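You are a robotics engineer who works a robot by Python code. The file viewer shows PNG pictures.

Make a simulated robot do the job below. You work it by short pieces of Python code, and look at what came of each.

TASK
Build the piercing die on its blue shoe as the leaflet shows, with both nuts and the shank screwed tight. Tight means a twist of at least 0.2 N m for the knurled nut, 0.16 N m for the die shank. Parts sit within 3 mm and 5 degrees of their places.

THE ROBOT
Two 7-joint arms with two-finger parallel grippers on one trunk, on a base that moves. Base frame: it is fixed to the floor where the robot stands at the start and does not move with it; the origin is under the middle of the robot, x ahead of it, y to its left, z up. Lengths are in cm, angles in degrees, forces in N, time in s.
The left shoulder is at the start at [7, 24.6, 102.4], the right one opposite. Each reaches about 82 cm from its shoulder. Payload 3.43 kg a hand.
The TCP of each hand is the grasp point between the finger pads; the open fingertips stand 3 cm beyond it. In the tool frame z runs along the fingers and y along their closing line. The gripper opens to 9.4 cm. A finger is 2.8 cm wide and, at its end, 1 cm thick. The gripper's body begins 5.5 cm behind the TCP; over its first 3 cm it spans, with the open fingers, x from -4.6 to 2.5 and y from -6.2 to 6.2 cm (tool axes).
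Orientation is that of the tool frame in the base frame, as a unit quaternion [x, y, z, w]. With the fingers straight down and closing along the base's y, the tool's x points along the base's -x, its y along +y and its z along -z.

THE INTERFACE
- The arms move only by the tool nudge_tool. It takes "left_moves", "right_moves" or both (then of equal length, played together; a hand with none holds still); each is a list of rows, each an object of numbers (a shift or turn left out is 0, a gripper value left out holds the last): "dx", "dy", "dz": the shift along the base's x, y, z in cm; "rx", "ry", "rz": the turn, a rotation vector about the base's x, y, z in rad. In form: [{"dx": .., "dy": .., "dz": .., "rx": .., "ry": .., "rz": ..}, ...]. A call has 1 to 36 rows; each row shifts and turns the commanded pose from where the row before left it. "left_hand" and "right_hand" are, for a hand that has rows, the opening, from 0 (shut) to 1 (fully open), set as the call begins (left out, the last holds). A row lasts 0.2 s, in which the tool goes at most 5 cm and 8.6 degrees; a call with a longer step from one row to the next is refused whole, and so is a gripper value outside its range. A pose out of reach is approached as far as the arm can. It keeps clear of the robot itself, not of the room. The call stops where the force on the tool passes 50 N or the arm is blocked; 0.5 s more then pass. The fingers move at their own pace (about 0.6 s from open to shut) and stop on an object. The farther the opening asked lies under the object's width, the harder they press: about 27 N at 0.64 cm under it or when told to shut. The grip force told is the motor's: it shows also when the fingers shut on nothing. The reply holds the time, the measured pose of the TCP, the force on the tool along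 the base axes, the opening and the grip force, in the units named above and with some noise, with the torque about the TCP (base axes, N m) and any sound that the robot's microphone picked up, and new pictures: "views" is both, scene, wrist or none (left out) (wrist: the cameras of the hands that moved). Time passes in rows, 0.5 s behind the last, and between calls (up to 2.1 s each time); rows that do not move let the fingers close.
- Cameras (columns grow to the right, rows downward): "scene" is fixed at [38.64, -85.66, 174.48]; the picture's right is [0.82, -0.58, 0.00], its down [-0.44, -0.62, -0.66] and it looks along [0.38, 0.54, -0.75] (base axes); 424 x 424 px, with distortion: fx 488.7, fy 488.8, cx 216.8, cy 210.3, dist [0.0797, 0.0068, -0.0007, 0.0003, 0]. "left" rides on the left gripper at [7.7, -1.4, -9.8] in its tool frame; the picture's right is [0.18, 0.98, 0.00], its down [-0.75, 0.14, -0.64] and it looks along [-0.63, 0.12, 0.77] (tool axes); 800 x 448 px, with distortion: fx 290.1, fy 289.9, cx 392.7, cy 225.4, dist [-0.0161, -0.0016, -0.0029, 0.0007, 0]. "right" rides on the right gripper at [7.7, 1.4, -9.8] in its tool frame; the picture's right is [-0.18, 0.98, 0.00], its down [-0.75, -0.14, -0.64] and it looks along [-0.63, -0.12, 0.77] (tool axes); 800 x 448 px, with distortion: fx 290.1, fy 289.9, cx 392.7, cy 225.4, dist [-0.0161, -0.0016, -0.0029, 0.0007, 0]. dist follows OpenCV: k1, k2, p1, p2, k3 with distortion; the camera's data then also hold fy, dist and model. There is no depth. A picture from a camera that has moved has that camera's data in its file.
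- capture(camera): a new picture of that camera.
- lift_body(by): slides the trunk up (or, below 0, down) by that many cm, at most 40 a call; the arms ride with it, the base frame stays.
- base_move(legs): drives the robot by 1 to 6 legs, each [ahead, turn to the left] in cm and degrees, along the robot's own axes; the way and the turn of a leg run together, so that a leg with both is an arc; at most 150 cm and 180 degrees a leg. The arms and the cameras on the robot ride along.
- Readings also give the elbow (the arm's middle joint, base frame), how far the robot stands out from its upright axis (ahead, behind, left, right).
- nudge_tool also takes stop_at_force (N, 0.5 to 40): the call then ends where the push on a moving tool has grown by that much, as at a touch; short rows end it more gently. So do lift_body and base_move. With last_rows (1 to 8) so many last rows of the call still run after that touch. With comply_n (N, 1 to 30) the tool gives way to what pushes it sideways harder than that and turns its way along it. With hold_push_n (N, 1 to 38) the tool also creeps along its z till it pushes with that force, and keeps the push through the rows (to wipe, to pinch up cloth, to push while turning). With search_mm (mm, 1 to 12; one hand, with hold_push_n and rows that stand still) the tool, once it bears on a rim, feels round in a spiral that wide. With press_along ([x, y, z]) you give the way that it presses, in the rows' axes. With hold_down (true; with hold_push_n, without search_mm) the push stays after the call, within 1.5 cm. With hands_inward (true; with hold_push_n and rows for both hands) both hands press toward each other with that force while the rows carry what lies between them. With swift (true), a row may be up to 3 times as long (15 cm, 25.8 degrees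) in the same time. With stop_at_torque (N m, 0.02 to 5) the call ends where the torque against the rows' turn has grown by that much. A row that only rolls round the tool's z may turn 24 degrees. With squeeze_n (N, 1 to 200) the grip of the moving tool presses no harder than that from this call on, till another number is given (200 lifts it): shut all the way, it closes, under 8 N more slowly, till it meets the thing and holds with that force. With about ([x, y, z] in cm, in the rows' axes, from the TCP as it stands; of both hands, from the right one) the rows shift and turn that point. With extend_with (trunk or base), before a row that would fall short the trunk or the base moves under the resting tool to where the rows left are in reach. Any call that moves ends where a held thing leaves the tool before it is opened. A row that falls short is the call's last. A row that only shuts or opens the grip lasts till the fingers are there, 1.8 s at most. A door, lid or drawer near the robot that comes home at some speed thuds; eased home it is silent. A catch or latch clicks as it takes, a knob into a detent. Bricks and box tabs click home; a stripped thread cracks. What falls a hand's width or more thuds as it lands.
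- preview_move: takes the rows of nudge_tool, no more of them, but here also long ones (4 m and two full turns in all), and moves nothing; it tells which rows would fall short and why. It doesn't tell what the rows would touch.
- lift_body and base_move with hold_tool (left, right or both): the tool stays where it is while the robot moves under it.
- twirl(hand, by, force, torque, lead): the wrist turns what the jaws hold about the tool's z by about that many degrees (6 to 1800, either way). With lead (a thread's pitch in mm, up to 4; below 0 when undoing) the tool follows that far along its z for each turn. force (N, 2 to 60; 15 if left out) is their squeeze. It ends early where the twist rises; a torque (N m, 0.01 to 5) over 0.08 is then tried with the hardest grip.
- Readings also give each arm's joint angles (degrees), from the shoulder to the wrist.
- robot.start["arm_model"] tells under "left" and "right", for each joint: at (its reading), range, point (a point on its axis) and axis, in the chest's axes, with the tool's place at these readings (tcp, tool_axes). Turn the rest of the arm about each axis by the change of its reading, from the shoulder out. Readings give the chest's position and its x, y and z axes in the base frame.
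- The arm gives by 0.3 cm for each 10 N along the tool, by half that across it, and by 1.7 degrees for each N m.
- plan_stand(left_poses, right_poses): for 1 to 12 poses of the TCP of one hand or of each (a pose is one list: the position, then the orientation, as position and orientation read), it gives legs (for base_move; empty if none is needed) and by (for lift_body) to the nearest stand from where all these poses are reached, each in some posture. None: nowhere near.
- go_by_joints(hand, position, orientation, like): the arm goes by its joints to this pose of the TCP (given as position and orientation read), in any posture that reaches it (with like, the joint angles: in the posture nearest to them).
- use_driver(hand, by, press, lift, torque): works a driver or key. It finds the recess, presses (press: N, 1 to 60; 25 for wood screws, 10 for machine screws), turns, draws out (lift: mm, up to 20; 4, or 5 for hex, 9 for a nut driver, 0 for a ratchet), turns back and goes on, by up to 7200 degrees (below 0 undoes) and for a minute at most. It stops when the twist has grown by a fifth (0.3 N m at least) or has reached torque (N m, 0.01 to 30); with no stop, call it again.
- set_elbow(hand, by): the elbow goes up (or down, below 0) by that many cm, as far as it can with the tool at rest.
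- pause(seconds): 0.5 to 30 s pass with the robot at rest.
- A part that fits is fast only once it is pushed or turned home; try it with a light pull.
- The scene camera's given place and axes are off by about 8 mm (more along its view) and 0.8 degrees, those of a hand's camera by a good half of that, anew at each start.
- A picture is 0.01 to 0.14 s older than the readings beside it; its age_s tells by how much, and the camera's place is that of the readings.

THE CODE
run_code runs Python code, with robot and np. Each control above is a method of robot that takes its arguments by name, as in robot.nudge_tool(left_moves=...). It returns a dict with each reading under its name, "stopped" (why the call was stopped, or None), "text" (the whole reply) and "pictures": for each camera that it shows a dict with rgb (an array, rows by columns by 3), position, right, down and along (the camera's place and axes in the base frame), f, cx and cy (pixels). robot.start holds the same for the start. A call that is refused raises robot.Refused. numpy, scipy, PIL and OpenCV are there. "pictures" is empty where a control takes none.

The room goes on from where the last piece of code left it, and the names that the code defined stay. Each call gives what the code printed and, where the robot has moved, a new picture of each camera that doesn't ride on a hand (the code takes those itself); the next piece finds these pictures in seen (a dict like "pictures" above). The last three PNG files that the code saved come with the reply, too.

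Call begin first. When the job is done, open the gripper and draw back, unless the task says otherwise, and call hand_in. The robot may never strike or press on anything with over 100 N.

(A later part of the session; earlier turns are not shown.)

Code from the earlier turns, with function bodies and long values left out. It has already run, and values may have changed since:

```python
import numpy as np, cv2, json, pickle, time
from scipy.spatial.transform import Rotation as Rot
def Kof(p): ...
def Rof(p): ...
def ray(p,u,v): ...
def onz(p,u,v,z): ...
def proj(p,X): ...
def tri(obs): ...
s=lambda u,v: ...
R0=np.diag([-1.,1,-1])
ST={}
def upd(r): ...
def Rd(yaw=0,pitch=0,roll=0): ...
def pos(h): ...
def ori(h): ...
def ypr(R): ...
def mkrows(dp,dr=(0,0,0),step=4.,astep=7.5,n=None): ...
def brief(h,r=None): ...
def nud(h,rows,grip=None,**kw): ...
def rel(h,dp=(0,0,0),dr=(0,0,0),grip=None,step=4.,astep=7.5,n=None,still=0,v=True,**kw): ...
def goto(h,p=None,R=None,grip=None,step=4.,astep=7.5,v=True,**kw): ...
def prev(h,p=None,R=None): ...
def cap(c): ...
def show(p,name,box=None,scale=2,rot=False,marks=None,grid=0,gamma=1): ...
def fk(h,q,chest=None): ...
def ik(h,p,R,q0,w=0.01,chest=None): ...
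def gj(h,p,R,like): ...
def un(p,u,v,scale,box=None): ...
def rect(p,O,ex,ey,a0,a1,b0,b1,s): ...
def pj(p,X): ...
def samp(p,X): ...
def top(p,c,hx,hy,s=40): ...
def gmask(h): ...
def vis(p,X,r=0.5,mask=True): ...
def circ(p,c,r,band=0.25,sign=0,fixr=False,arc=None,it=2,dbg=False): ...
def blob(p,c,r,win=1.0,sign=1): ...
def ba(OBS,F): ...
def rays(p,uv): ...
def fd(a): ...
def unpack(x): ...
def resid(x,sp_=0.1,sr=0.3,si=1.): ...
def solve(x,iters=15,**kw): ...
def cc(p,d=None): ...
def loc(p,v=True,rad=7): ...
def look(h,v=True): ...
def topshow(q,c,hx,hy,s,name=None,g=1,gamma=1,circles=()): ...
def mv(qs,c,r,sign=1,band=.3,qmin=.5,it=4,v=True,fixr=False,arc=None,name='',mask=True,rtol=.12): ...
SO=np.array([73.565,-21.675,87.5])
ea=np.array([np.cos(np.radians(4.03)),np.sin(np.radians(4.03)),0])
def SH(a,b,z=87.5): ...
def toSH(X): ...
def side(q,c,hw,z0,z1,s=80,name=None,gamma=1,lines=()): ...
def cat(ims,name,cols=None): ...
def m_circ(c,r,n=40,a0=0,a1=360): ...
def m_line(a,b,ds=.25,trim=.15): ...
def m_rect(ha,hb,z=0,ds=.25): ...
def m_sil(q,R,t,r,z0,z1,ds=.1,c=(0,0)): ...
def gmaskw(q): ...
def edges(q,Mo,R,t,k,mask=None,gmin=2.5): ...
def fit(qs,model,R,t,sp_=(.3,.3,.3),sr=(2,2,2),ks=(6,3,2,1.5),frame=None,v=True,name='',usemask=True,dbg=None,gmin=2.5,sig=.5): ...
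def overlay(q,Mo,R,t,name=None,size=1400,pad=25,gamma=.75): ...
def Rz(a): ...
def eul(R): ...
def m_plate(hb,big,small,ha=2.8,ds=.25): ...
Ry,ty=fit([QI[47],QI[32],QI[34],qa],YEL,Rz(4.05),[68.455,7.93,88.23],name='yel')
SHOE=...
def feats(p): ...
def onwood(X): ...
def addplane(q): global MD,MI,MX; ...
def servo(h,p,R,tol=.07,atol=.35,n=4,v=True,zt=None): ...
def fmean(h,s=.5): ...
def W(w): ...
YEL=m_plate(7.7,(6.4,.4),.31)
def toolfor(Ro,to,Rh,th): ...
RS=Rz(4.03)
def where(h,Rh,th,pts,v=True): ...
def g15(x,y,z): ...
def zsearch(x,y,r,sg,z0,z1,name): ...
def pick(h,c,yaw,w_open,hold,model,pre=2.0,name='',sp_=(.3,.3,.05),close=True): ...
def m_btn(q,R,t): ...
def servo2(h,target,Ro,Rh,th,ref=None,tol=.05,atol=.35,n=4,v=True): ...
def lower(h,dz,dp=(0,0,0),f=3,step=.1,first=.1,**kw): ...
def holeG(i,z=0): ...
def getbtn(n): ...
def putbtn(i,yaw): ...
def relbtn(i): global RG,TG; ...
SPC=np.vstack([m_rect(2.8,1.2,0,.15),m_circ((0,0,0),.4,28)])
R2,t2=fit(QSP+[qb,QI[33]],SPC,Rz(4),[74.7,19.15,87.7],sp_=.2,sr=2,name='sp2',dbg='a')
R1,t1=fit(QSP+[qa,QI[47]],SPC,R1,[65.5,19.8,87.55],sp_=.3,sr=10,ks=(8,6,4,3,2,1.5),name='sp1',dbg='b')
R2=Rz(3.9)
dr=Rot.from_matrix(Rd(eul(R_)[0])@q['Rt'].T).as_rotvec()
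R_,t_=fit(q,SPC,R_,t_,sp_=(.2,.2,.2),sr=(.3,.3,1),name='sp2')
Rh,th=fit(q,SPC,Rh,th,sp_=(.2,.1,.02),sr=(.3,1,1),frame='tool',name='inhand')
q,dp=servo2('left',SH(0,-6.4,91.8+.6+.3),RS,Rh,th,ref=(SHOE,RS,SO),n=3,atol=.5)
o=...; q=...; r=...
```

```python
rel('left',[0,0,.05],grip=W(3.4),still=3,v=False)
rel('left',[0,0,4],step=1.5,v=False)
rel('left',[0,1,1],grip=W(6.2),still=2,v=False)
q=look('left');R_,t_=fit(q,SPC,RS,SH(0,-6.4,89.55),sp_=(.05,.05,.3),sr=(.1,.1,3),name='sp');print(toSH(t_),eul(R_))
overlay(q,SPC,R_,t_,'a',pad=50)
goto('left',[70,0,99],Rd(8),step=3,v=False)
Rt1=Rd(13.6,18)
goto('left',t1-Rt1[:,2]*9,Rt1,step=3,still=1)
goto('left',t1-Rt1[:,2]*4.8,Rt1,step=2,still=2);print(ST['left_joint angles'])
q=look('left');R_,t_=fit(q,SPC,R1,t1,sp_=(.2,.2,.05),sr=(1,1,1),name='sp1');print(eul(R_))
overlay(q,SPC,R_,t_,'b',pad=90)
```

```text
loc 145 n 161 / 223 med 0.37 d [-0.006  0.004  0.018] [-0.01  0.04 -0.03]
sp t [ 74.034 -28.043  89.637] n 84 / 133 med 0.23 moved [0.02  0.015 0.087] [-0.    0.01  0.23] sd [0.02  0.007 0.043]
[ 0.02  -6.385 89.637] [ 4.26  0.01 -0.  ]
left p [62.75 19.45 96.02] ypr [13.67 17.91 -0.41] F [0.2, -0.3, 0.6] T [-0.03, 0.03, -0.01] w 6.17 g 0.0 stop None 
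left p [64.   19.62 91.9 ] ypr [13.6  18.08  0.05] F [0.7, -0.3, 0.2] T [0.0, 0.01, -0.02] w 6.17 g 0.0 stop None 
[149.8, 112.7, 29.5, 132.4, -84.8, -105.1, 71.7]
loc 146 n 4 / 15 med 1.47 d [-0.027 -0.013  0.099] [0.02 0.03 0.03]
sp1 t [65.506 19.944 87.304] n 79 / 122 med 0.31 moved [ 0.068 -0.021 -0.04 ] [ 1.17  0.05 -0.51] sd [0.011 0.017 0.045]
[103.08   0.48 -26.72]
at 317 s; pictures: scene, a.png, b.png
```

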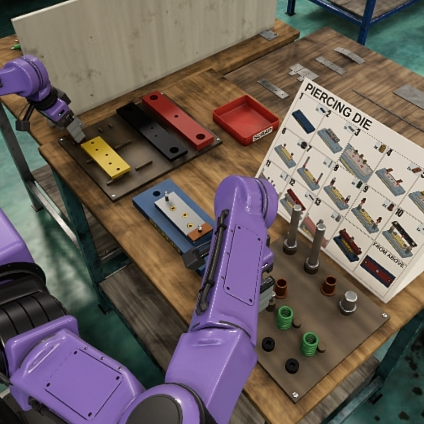

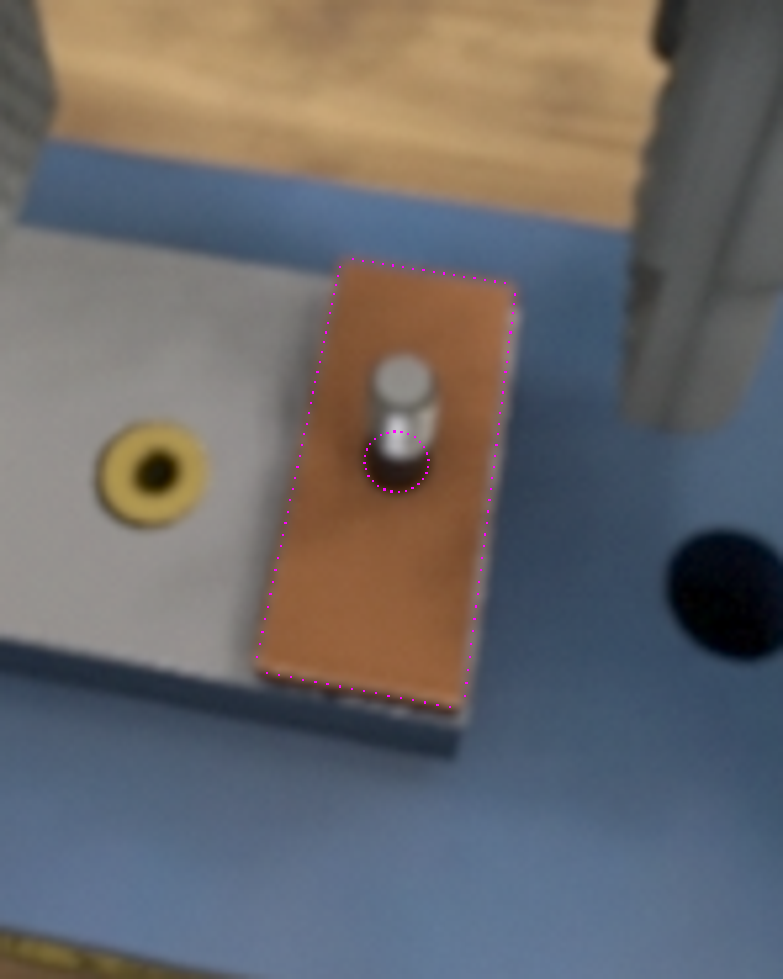

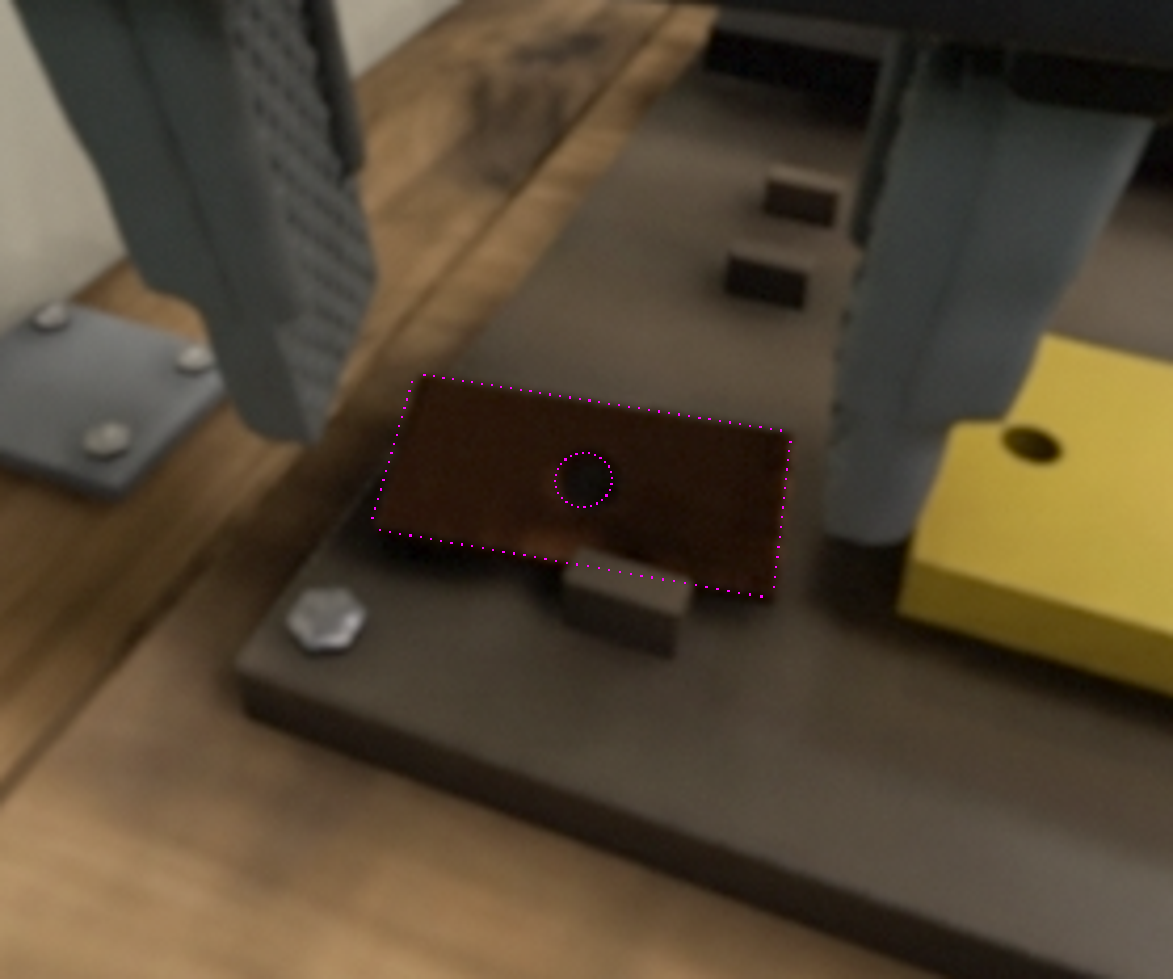

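```python
tg_=t_-Rt1[:,2]*2.35+Rt1[:,1]*.06;dp=tg_-q['T'];print(dp,q['Rt'].T@dp)
ax=Rt1[:,2]*(dp@Rt1[:,2]);lat=dp-ax
r=nud('left',mkrows(lat+ax*.1,n=1)+mkrows(ax*.9,step=.25)+[{'dx':0}],stop_at_force=3);brief('left',r)
q=look('left');R_,t_=fit(q,SPC,R1,t1,sp_=(.2,.2,.05),sr=(1,1,1),name='sp1');print(eul(R_));Rh=q['Rt'].T@R_;th=q['Rt'].T@(t_-q['T']);print(th)
overlay(q,SPC,R_,t_,'a',pad=60,gamma=.5)
if not r['stopped']:
    rel('left',grip=0,still=5)
    rel('left',R1[:,2]*.3+[0,0,1.5],step=.3,still=2,stop_at_force=6)
    q=look('left',False);Rh,th=fit(q,SPC,Rh,th,sp_=(.2,.2,.05),sr=(3,1,1),frame='tool',name='inhand');print(eul(Rh))
    overlay(q,SPC,q['Rt']@Rh,q['T']+q['Rt']@th,'b',pad=60,gamma=.5)
```

```text
[ 0.604  0.253 -2.461] [0.156 0.099 2.54 ]
left p [64.54 19.78 89.46] ypr [13.71 18.33  0.12] F [0.2, 0.3, 2.1] T [-0.06, -0.02, 0.02] w 6.2 g 0.0 stop None 
loc 147 n 0 / 8 med 4.23 d [ 0.014 -0.02  -0.016] [-0.01 -0.   -0.  ]
sp1 t [65.617 19.902 87.379] n 92 / 107 med 0.15 moved [ 0.    -0.142 -0.021] [ 1.17 -0.03 -0.59] sd [0.015 0.021 0.045]
[103.03   0.37 -26.72]
[-0.089 -0.151  2.384]
left p [64.55 19.79 89.46] ypr [13.6  18.08  0.05] F [-1.1, -0.4, 3.2] T [-0.11, -0.05, -0.04] w 5.56 g 27.6 stop None 
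left p [64.64 19.86 91.17] ypr [13.59 17.96  0.06] F [-0.3, -0.7, -0.7] T [0.0, 0.03, -0.02] w 5.56 g 27.1 stop None 
inhand t [-0.039  0.002  2.384] n 51 / 99 med 0.37 moved [0.152 0.051 0.01 ] [-2.7   0.07  0.11] sd [0.015 0.028 0.049]
[ 90.47  -0.73 168.92]
at 323 s; pictures: scene, a.png, b.png
```

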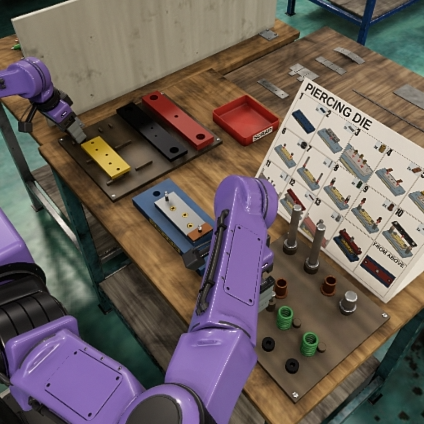

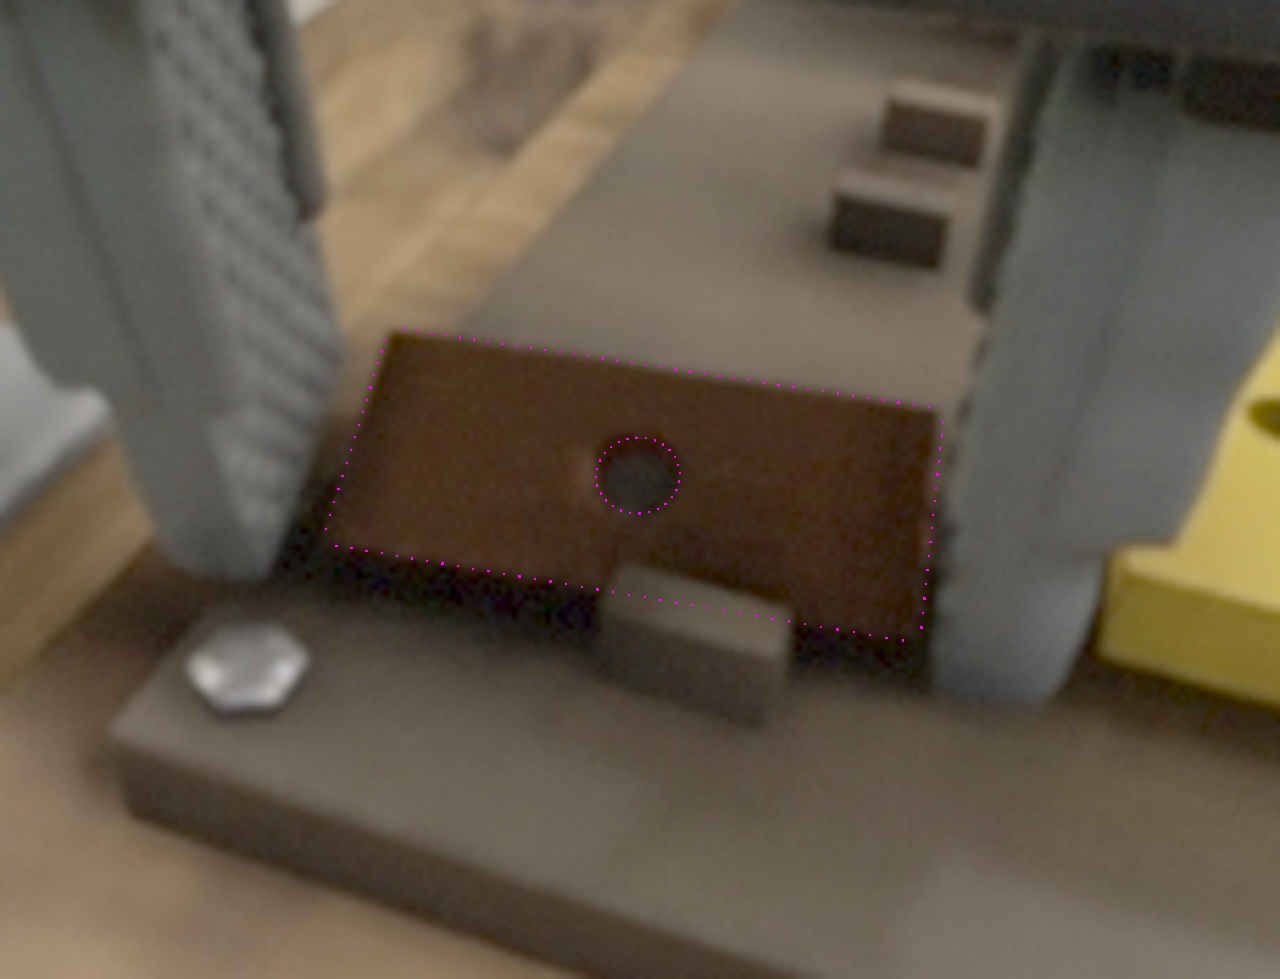

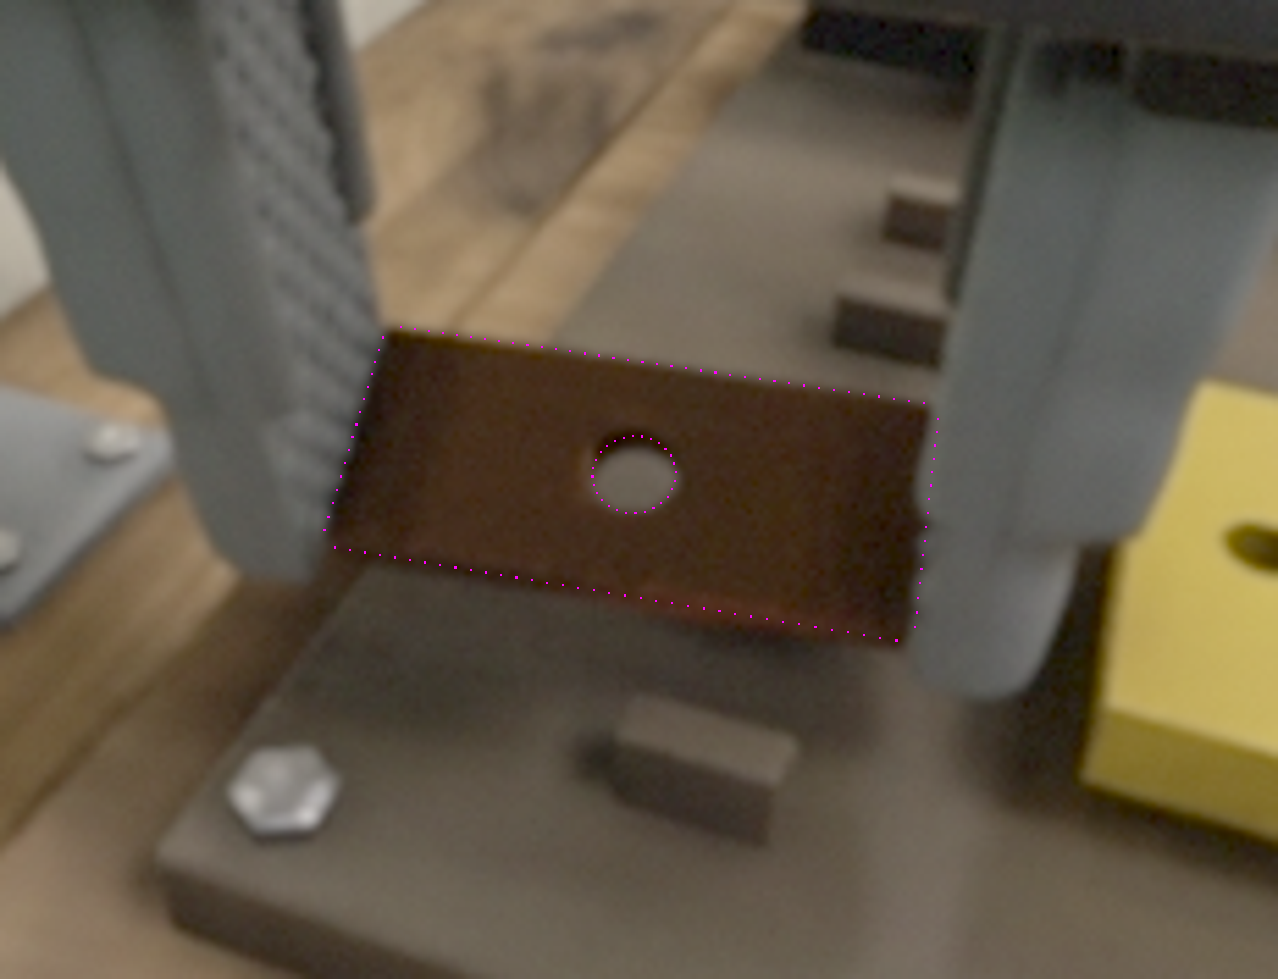

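```python
Rh=Rot.from_euler('ZYX',[90.2,0,170],degrees=True).as_matrix()
rel('left',[2,-2,7],step=2,v=False)
goto('left',[72,5,100],Rd(-30,0),step=3,v=False)
T,Rt=toolfor(RS,SH(0,6.4,94.5),Rh,th)
goto('left',T+[0,0,2],Rt,step=3,v=False);goto('left',T,Rt,still=2)
goto('right',[67,-36,100],Rd(55,5),step=3,v=False);goto('right',[68,-29,99],Rd(62,12),step=3,still=3)
ql=look('left');qr_=look('right')
Rw,tw=fit([ql,qr_],SPC,ql['Rt']@Rh,ql['T']+ql['Rt']@th,sp_=(.2,.2,.2),sr=(3,2,1),name='both',dbg='a');print(toSH(tw),eul(Rw))
print(ql['Rt'].T@(tw-ql['T']),eul(ql['Rt'].T@Rw));show(qr_,'b',rot=True)
```

```text
left p [ 73.04 -15.67  96.74] ypr [-85.92 -10.06   0.2 ] F [-0.3, -0.1, -1.2] T [0.01, 0.0, 0.01] w 5.56 g 26.8 stop None 
right p [ 67.85 -29.13  98.98] ypr [62.36 11.95  0.01] F [0.1, 0.1, -0.1] T [-0.01, 0.01, 0.02] w 9.39 g 0.0 stop None 
loc 149 n 249 / 337 med 0.37 d [-0.057  0.101  0.088] [0.04 0.1  0.  ]
loc 150 n 103 / 177 med 0.54 d [-0.024 -0.031  0.015] [ 0.04 -0.02 -0.06]
both t [ 73.09  -15.356  94.376] n 99 / 127 med 0.17 moved [ 0.049 -0.036 -0.066] [-1.43  0.28  0.32] sd [0.015 0.01  0.024]
[-0.029  6.336 94.376] [ 4.21  0.33 -1.29]
[-0.086  0.051  2.442] [ 89.94  -0.33 168.57]
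at 333 s; pictures: scene, a.png, b.png
```

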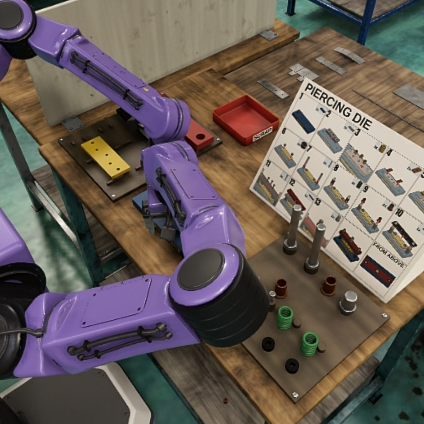

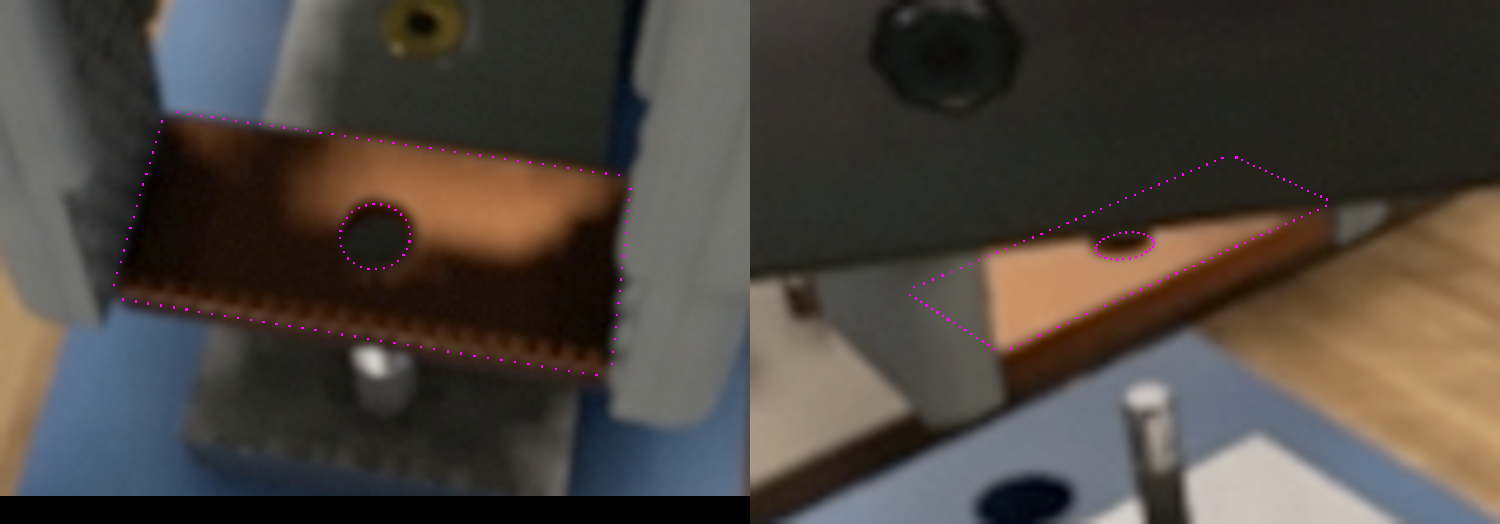

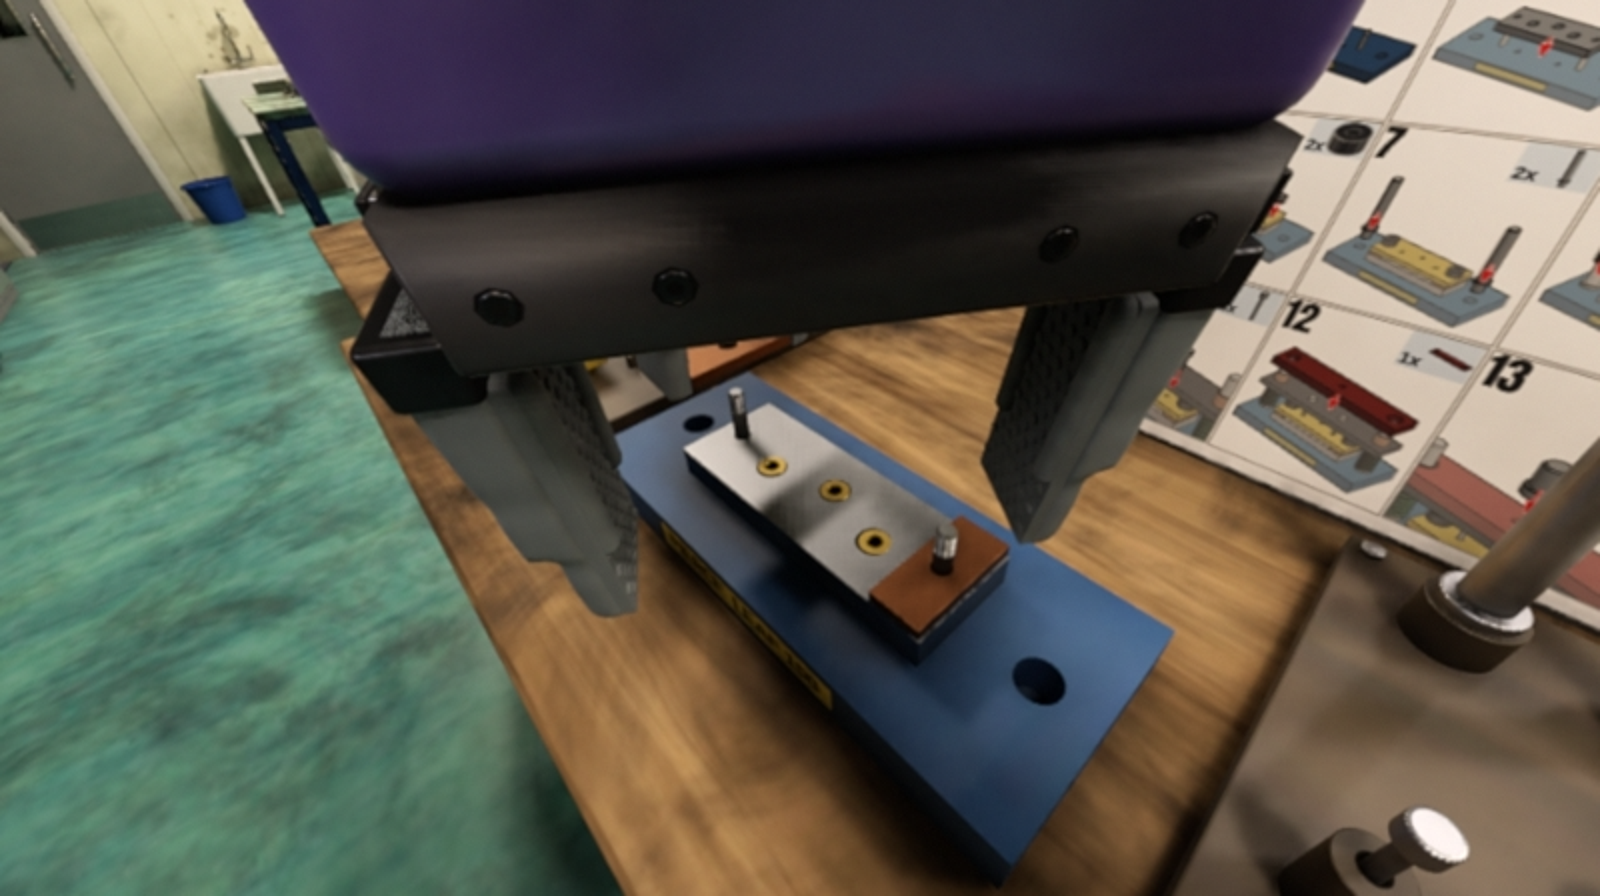

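```python
Rh=Rot.from_euler('ZYX',[90,0,169.3],degrees=True).as_matrix();th=ql['Rt'].T@(tw-ql['T'])
ql,dp=servo2('left',SH(0,6.4,92.7),RS,Rh,th,ref=(SHOE,RS,SO),n=3,atol=.5)
qr_=look('right',False)
Rw,tw=fit([ql,qr_],SPC,ql['Rt']@Rh,ql['T']+ql['Rt']@th,sp_=(.2,.2,.2),sr=(3,2,1),name='both',dbg='a');print(toSH(tw),eul(Rw))
dp=SH(0,6.4)-tw
r=lower('left',1.3,dp,f=4)
q,o=where('left',Rh,th,[(0,0,0)])
if not r['stopped']:
    r=lower('left',2.0,SH(0,6.4)-SH(*o[0][:2]),f=5,step=.12)
    q,o=where('left',Rh,th,[(0,0,0)])
print(fmean('left'));qr_=look('right',False)
overlay(qr_,SPC,q['Rt']@Rh,q['T']+q['Rt']@th,'b',pad=40)
```

```text
servo 3 err [-0.027 -0.049 -0.019] [-0.1  -0.09 -0.08] bias [-0.005 -0.025  0.002]
both t [ 73.108 -15.237  92.781] n 180 / 212 med 0.17 moved [-0.023  0.028  0.059] [ 1.81  0.09 -0.11] sd [0.011 0.005 0.007]
[-0.003  6.454 92.781] [4.   0.18 1.91]
left p [ 73.13 -15.79  93.84] ypr [-86.01 -10.88   0.05] F [-0.1, -0.1, -0.6] T [0.0, -0.01, 0.0] w 5.56 g 27.2 stop None 
where [ 0.002  6.383 91.363] [4.08 0.13 0.13]
left p [ 72.97 -15.64  92.27] ypr [-86.   -10.8    0.13] F [0.9, 0.3, 0.8] T [0.03, -0.05, -0.01] w 5.56 g 27.5 stop stopped in row 16 (left hand): the force on the tool changed by as much as was asked; the commanded pose now lies on the row's line, as far along as the tool got 
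where [ 0.008  6.366 89.882] [4.11 0.04 0.14]
(array([-0.3,  0.3,  0.6]), array([ 0.01, -0.03, -0.01]))
at 343 s; pictures: scene, a.png, b.png
```

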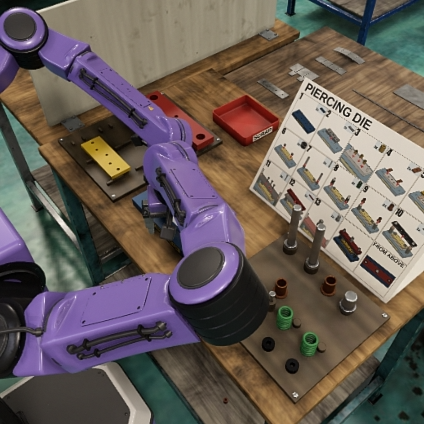

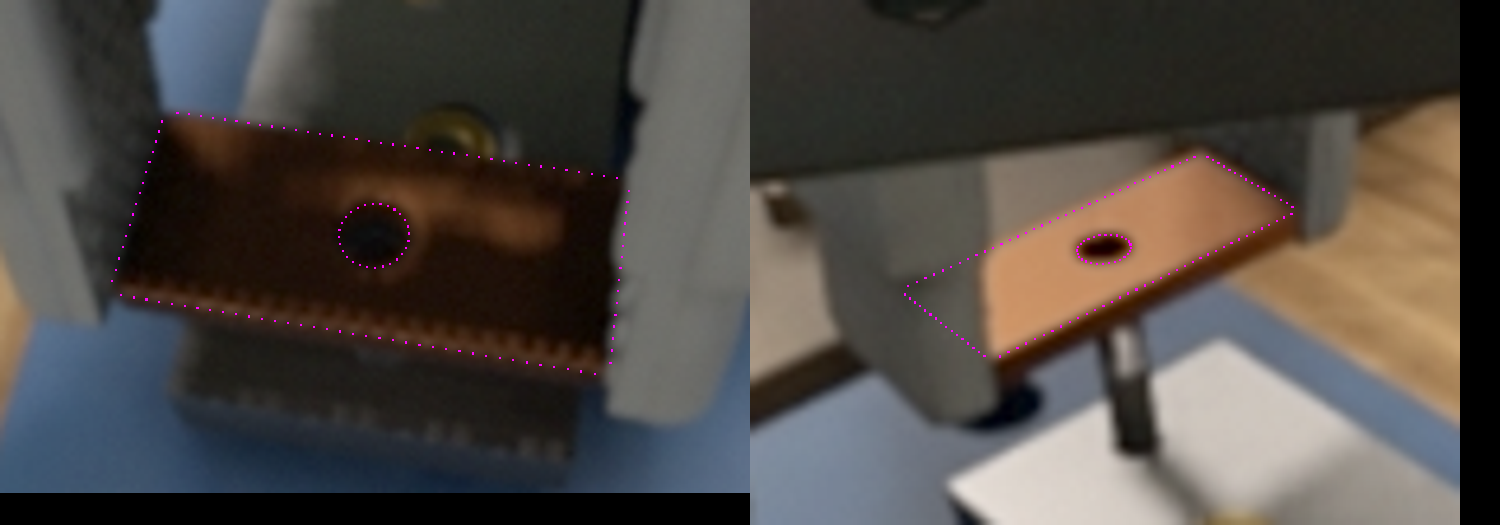

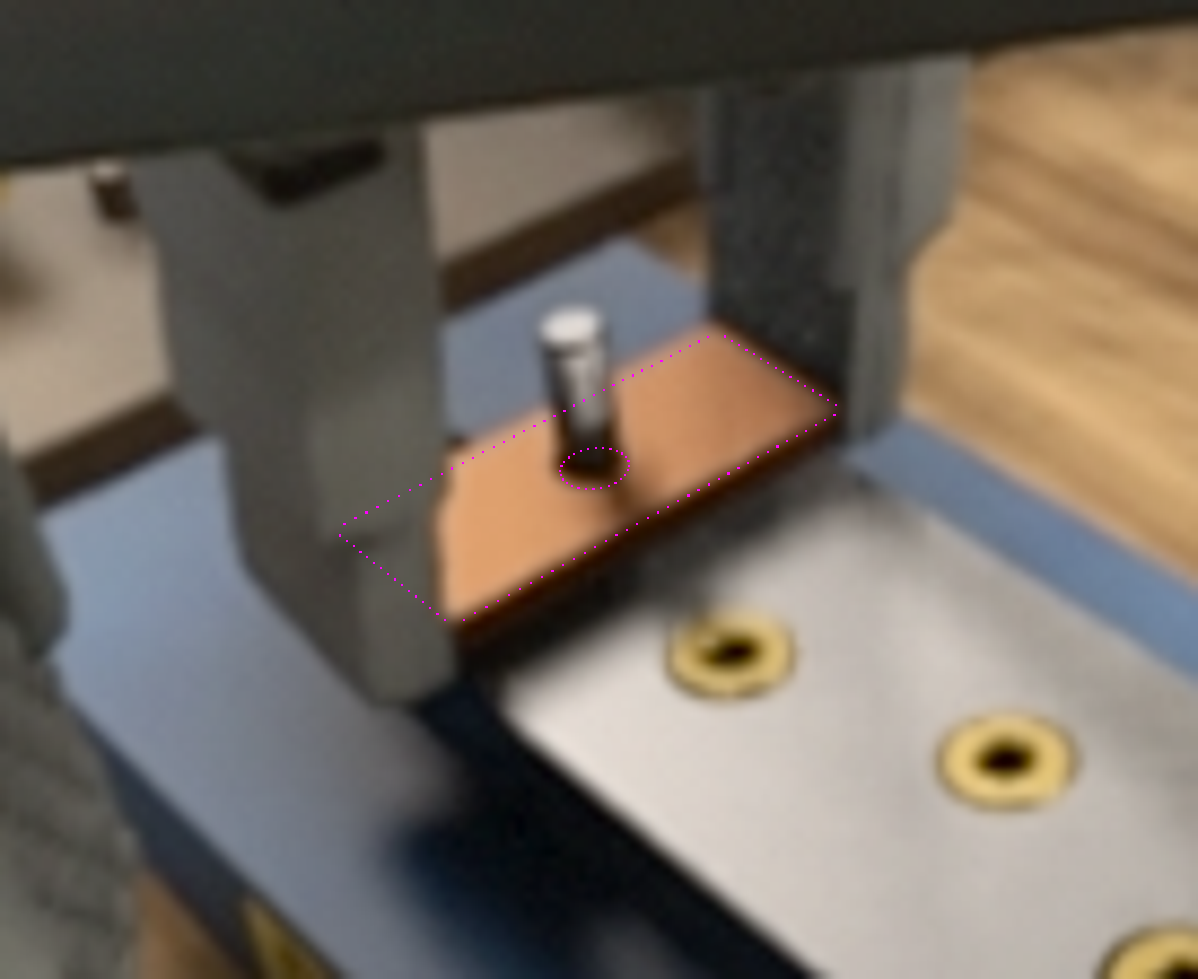

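```python
rel('left',[0,0,.03],grip=W(6.4),still=3,v=False)
rel('left',[0,0,5],step=1.5,v=False)
goto('left',[72,-2,100],Rd(-86),step=3,v=False)
qr_=look('right');goto('right',[73,-22,97.5],Rd(4,0),still=3,v=False);q2=look('right')
for b in(6.4,-6.4):
    R_,t_=fit([qr_,q2],SPC,RS,SH(0,b,89.6),sp_=(.1,.1,.2),sr=(1,1,3),name='sp');print(toSH(t_),eul(R_))
show(q2,'a',rot=True,scale=3,box=(180,0,600,250))
goto('right',[68,-48,102],Rd(4),step=3,v=False)
```

```text
loc 159 n 124 / 196 med 0.47 d [ 0.07  -0.006  0.038] [ 0.05 -0.04 -0.04]
loc 160 n 272 / 340 med 0.33 d [-0.053  0.022  0.023] [-0.07  0.02 -0.02]
sp t [ 73.101 -15.29   89.672] n 205 / 241 med 0.15 moved [-0.015  0.002  0.072] [ 0.77  0.51 -0.14] sd [0.009 0.008 0.013]
[-0.015  6.402 89.672] [3.9  0.51 0.76]
sp t [ 74.054 -28.044  89.65 ] n 232 / 248 med 0.12 moved [0.04  0.012 0.05 ] [0.33 0.4  0.25] sd [0.007 0.004 0.008]
[ 0.04  -6.388 89.65 ] [4.28 0.4  0.33]
at 351 s; pictures: scene, a.png
```

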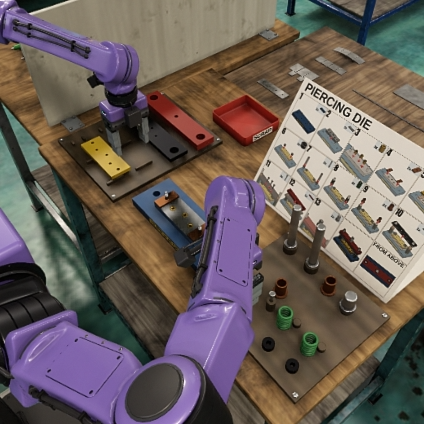

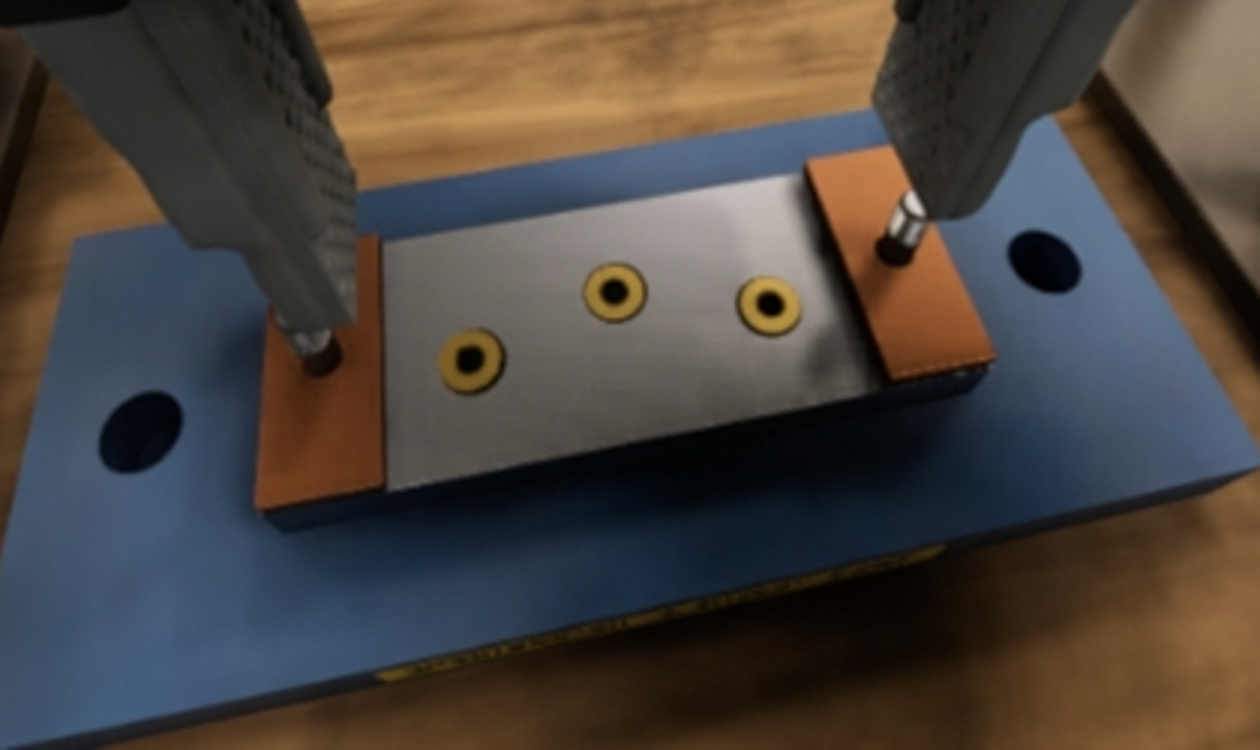

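```python
def getplate(model,Rp,tp,depth,name,wopen=6.6,lift=8):
    Rt=Rp@Rz(-90)@R0
    goto('left',tp+[0,0,9],Rt,grip=W(wopen),step=3,v=False)
    goto('left',tp+[0,0,4.5],Rt,step=2,still=2,v=False)
    q=look('left');R_,t_=fit(q,model,Rp,tp,sp_=(.2,.2,.1),sr=(.2,.2,.5),name=name);print(eul(R_))
    dp=t_+[0,0,3-depth]-q['T'];dr=Rot.from_matrix(Rd(eul(R_)[0]-90)@q['Rt'].T).as_rotvec()
    r=nud('left',mkrows([dp[0],dp[1],-.2],dr,step=.5)+mkrows([0,0,dp[2]+.2],step=.4)+[{'dx':0}],stop_at_force=4);brief('left',r)
    if r['stopped']: raise Exception('stopped')
    rel('left',grip=0,still=5)
    q=look('left',False);Rh,th=fit(q,model,q['Rt'].T@R_,q['Rt'].T@(t_-q['T']),sp_=(.2,.2,.2),sr=(1,.3,.5),frame='tool',name='inhand');print(eul(Rh))
    rel('left',[0,0,1.5],step=.3,still=2);print(fmean('left'))
    q=look('left',False);Rh,th=fit(q,model,Rh,th,sp_=(.2,.2,.2),sr=(1,.3,.5),frame='tool',name='inhand',dbg='a');print(eul(Rh))
    return Rh,th
Rh,th=getplate(YEL,Rz(4.04),ty,.88,'yel')
```

```text
loc 161 n 18 / 25 med 0.39 d [0.005 0.016 0.119] [-0.02  0.07 -0.07]
yel t [68.465  7.866 88.149] n 253 / 274 med 0.13 moved [ 0.012 -0.057 -0.08 ] [-0.03 -0.01 -0.06] sd [0.003 0.006 0.012]
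[ 3.98 -0.01 -0.03]
left p [68.48  7.98 90.39] ypr [-85.7   -0.17  -0.16] F [-0.3, -0.1, 0.1] T [-0.03, -0.03, 0.0] w 6.57 g 0.1 stop None 
left p [68.44  7.93 90.38] ypr [-86.03  -0.16   0.01] F [-0.3, 0.8, -0.1] T [-0.04, -0.02, -0.04] w 5.6 g 26.9 stop None 
inhand t [0.005 0.019 2.135] n 170 / 209 med 0.16 moved [-0.011 -0.047  0.016] [-0.06 -0.03 -0.31] sd [0.004 0.006 0.011]
[ 90.19   0.15 179.82]
left p [68.44  7.87 91.67] ypr [-86.03  -0.17  -0.16] F [0.9, -0.3, -6.8] T [0.04, -0.01, -0.01] w 5.6 g 27.2 stop None 
(array([-0.3,  0.2, -5.1]), array([-0.02,  0.01,  0.02]))
inhand t [0.019 0.023 2.131] n 166 / 209 med 0.2 moved [0.004 0.014 0.005] [-0.08 -0.    0.03] sd [0.004 0.009 0.012]
[ 90.16   0.16 179.74]
at 359 s; pictures: scene, a.png
```

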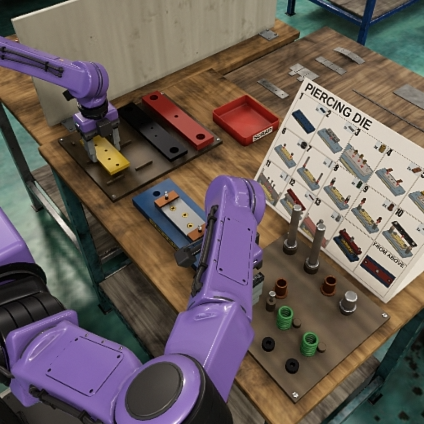

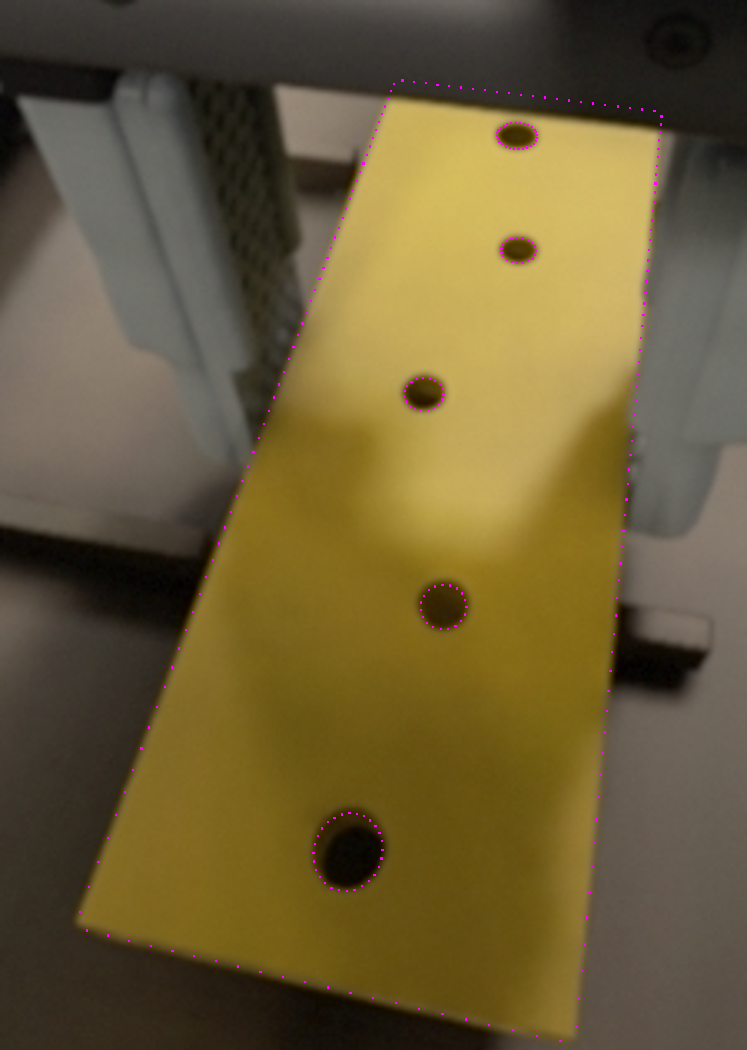

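```python
rel('left',[0,0,6.5],step=1.5,v=False)
T,Rt=toolfor(RS,SH(0,0,96),Rh,th)
goto('left',T,Rt,step=2.5,still=2,v=False)
q=look('left');Rh,th=fit(q,YEL,Rh,th,sp_=.1,sr=(.5,.2,.3),frame='tool',name='inhand');print(eul(Rh))
q,dp=servo2('left',SH(0,0,91.8+1.0+.35),RS,Rh,th,n=4,atol=.25)
r=lower('left',1.1,dp,f=4)
q,o=where('left',Rh,th,[(0,6.4,-1),(0,-6.4,-1)]);print(fmean('left'))
show(q,'a',rot=True)
```

```text
loc 164 n 308 / 439 med 0.43 d [-0.147  0.197  0.01 ] [0.09 0.07 0.06]
inhand t [0.007 0.018 2.152] n 169 / 209 med 0.17 moved [-0.005 -0.011 -0.021] [-0.1   0.03 -0.01] sd [0.004 0.007 0.011]
[ 90.17   0.13 179.64]
servo 4 err [-0.014 -0.01  -0.007] [-0.38 -0.23  0.26] bias [0. 0. 0.]
left p [ 73.49 -21.71  94.02] ypr [-86.03  -0.74  -0.22] F [0.6, -1.2, -6.4] T [-0.01, -0.02, 0.07] w 5.6 g 26.8 stop None 
where [-0.007  6.404 91.038] [-0.049 -6.395 90.96 ] [3.85 0.18 0.34]
(array([ 0.9,  0.7, -7. ]), array([ 0.02, -0.02,  0.03]))
at 371 s; pictures: scene, a.png
```

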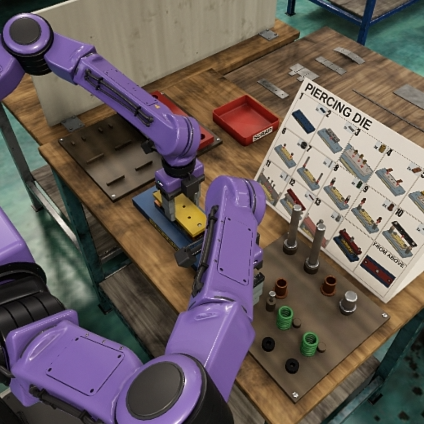

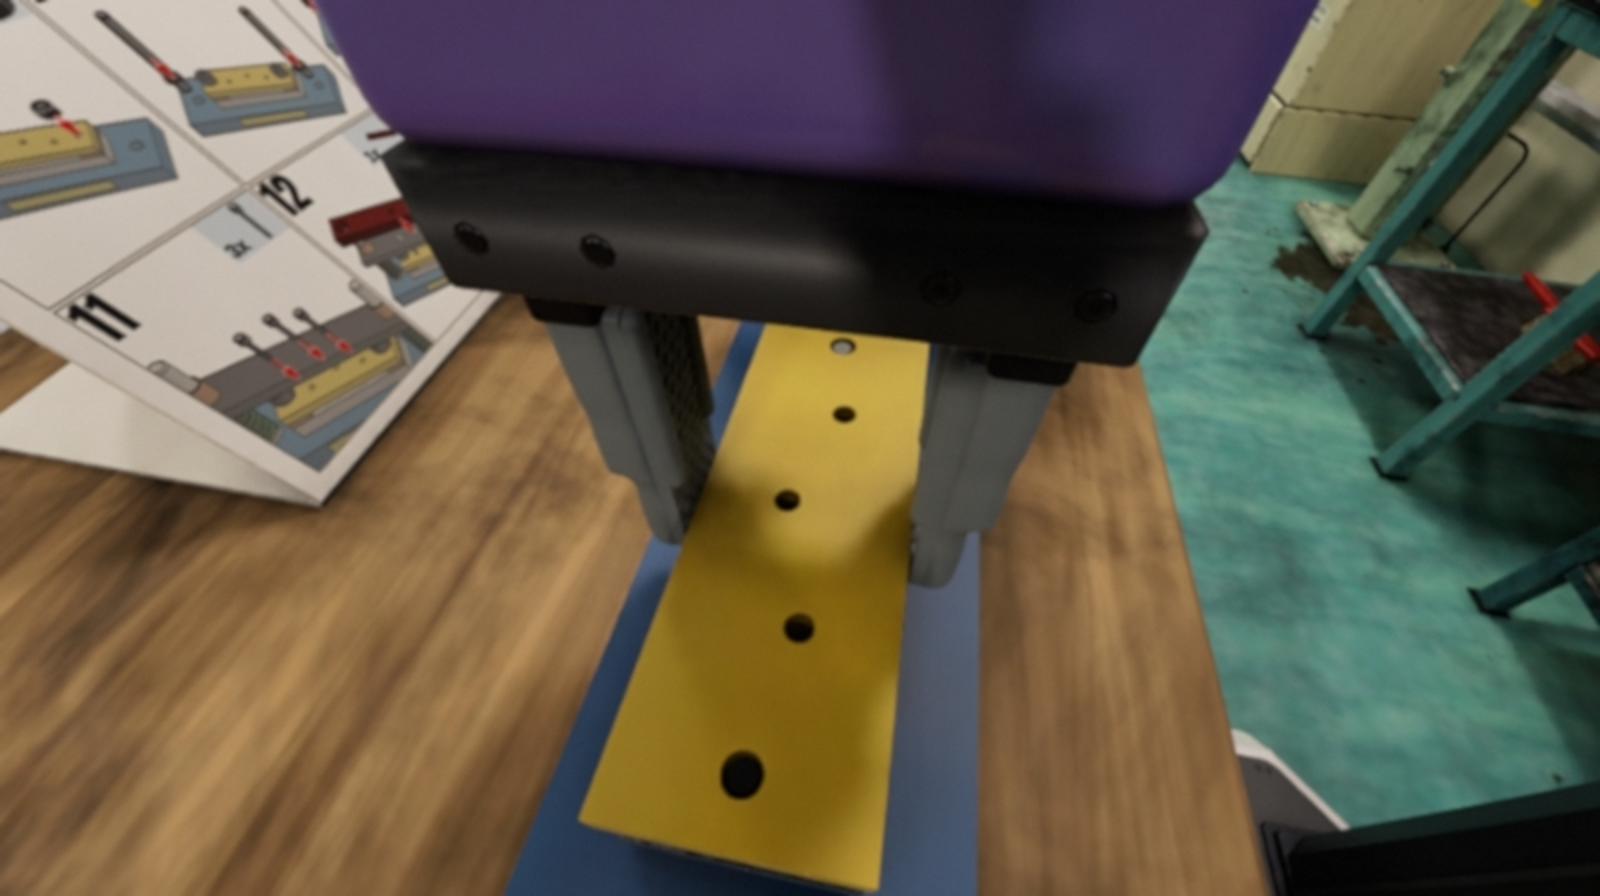

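```python
r=nud('left',mkrows(.025*ea+[0,0,-.1],np.radians([-.3,-.1,.15]),n=1)+mkrows([0,0,-1.5],step=.1),stop_at_force=6);brief('left',r)
q,o=where('left',Rh,th,[(0,6.4,-1),(0,-6.4,-1)]);print(fmean('left'))
if o[0][2]<89.85:
    rel('left',grip=W(7.5),still=3,v=False)
    rel('left',[0,0,5],step=1.5,still=2,v=False)
    q=look('left');RY_,TY=fit(q,YEL,RS,SH(0,0,90.7),sr=.5,name='yel',dbg='a');print(toSH(TY),eul(RY_))
    goto('left',[74,6,102],Rd(-86),step=3,v=False)
```

```text
left p [ 73.36 -21.57  92.93] ypr [-85.54  -0.     0.  ] F [-1.1, 0.0, -1.8] T [-0.1, 0.11, -0.03] w 5.6 g 26.4 stop None 
where [-0.016  6.397 89.65 ] [ 0.036 -6.403 89.696] [ 4.26 -0.01 -0.21]
(array([-0.3,  0.9,  0.1]), array([-0.15,  0.1 , -0.03]))
loc 172 n 321 / 453 med 0.43 d [ 0.098  0.226 -0.03 ] [ 0.07  0.19 -0.1 ]
yel t [ 73.574 -21.639  90.731] n 225 / 268 med 0.11 moved [0.012 0.035 0.031] [-0.12  0.17  0.17] sd [0.004 0.009 0.017]
[ 0.012  0.035 90.731] [ 4.2   0.17 -0.12]
at 382 s; pictures: scene, a.png
```

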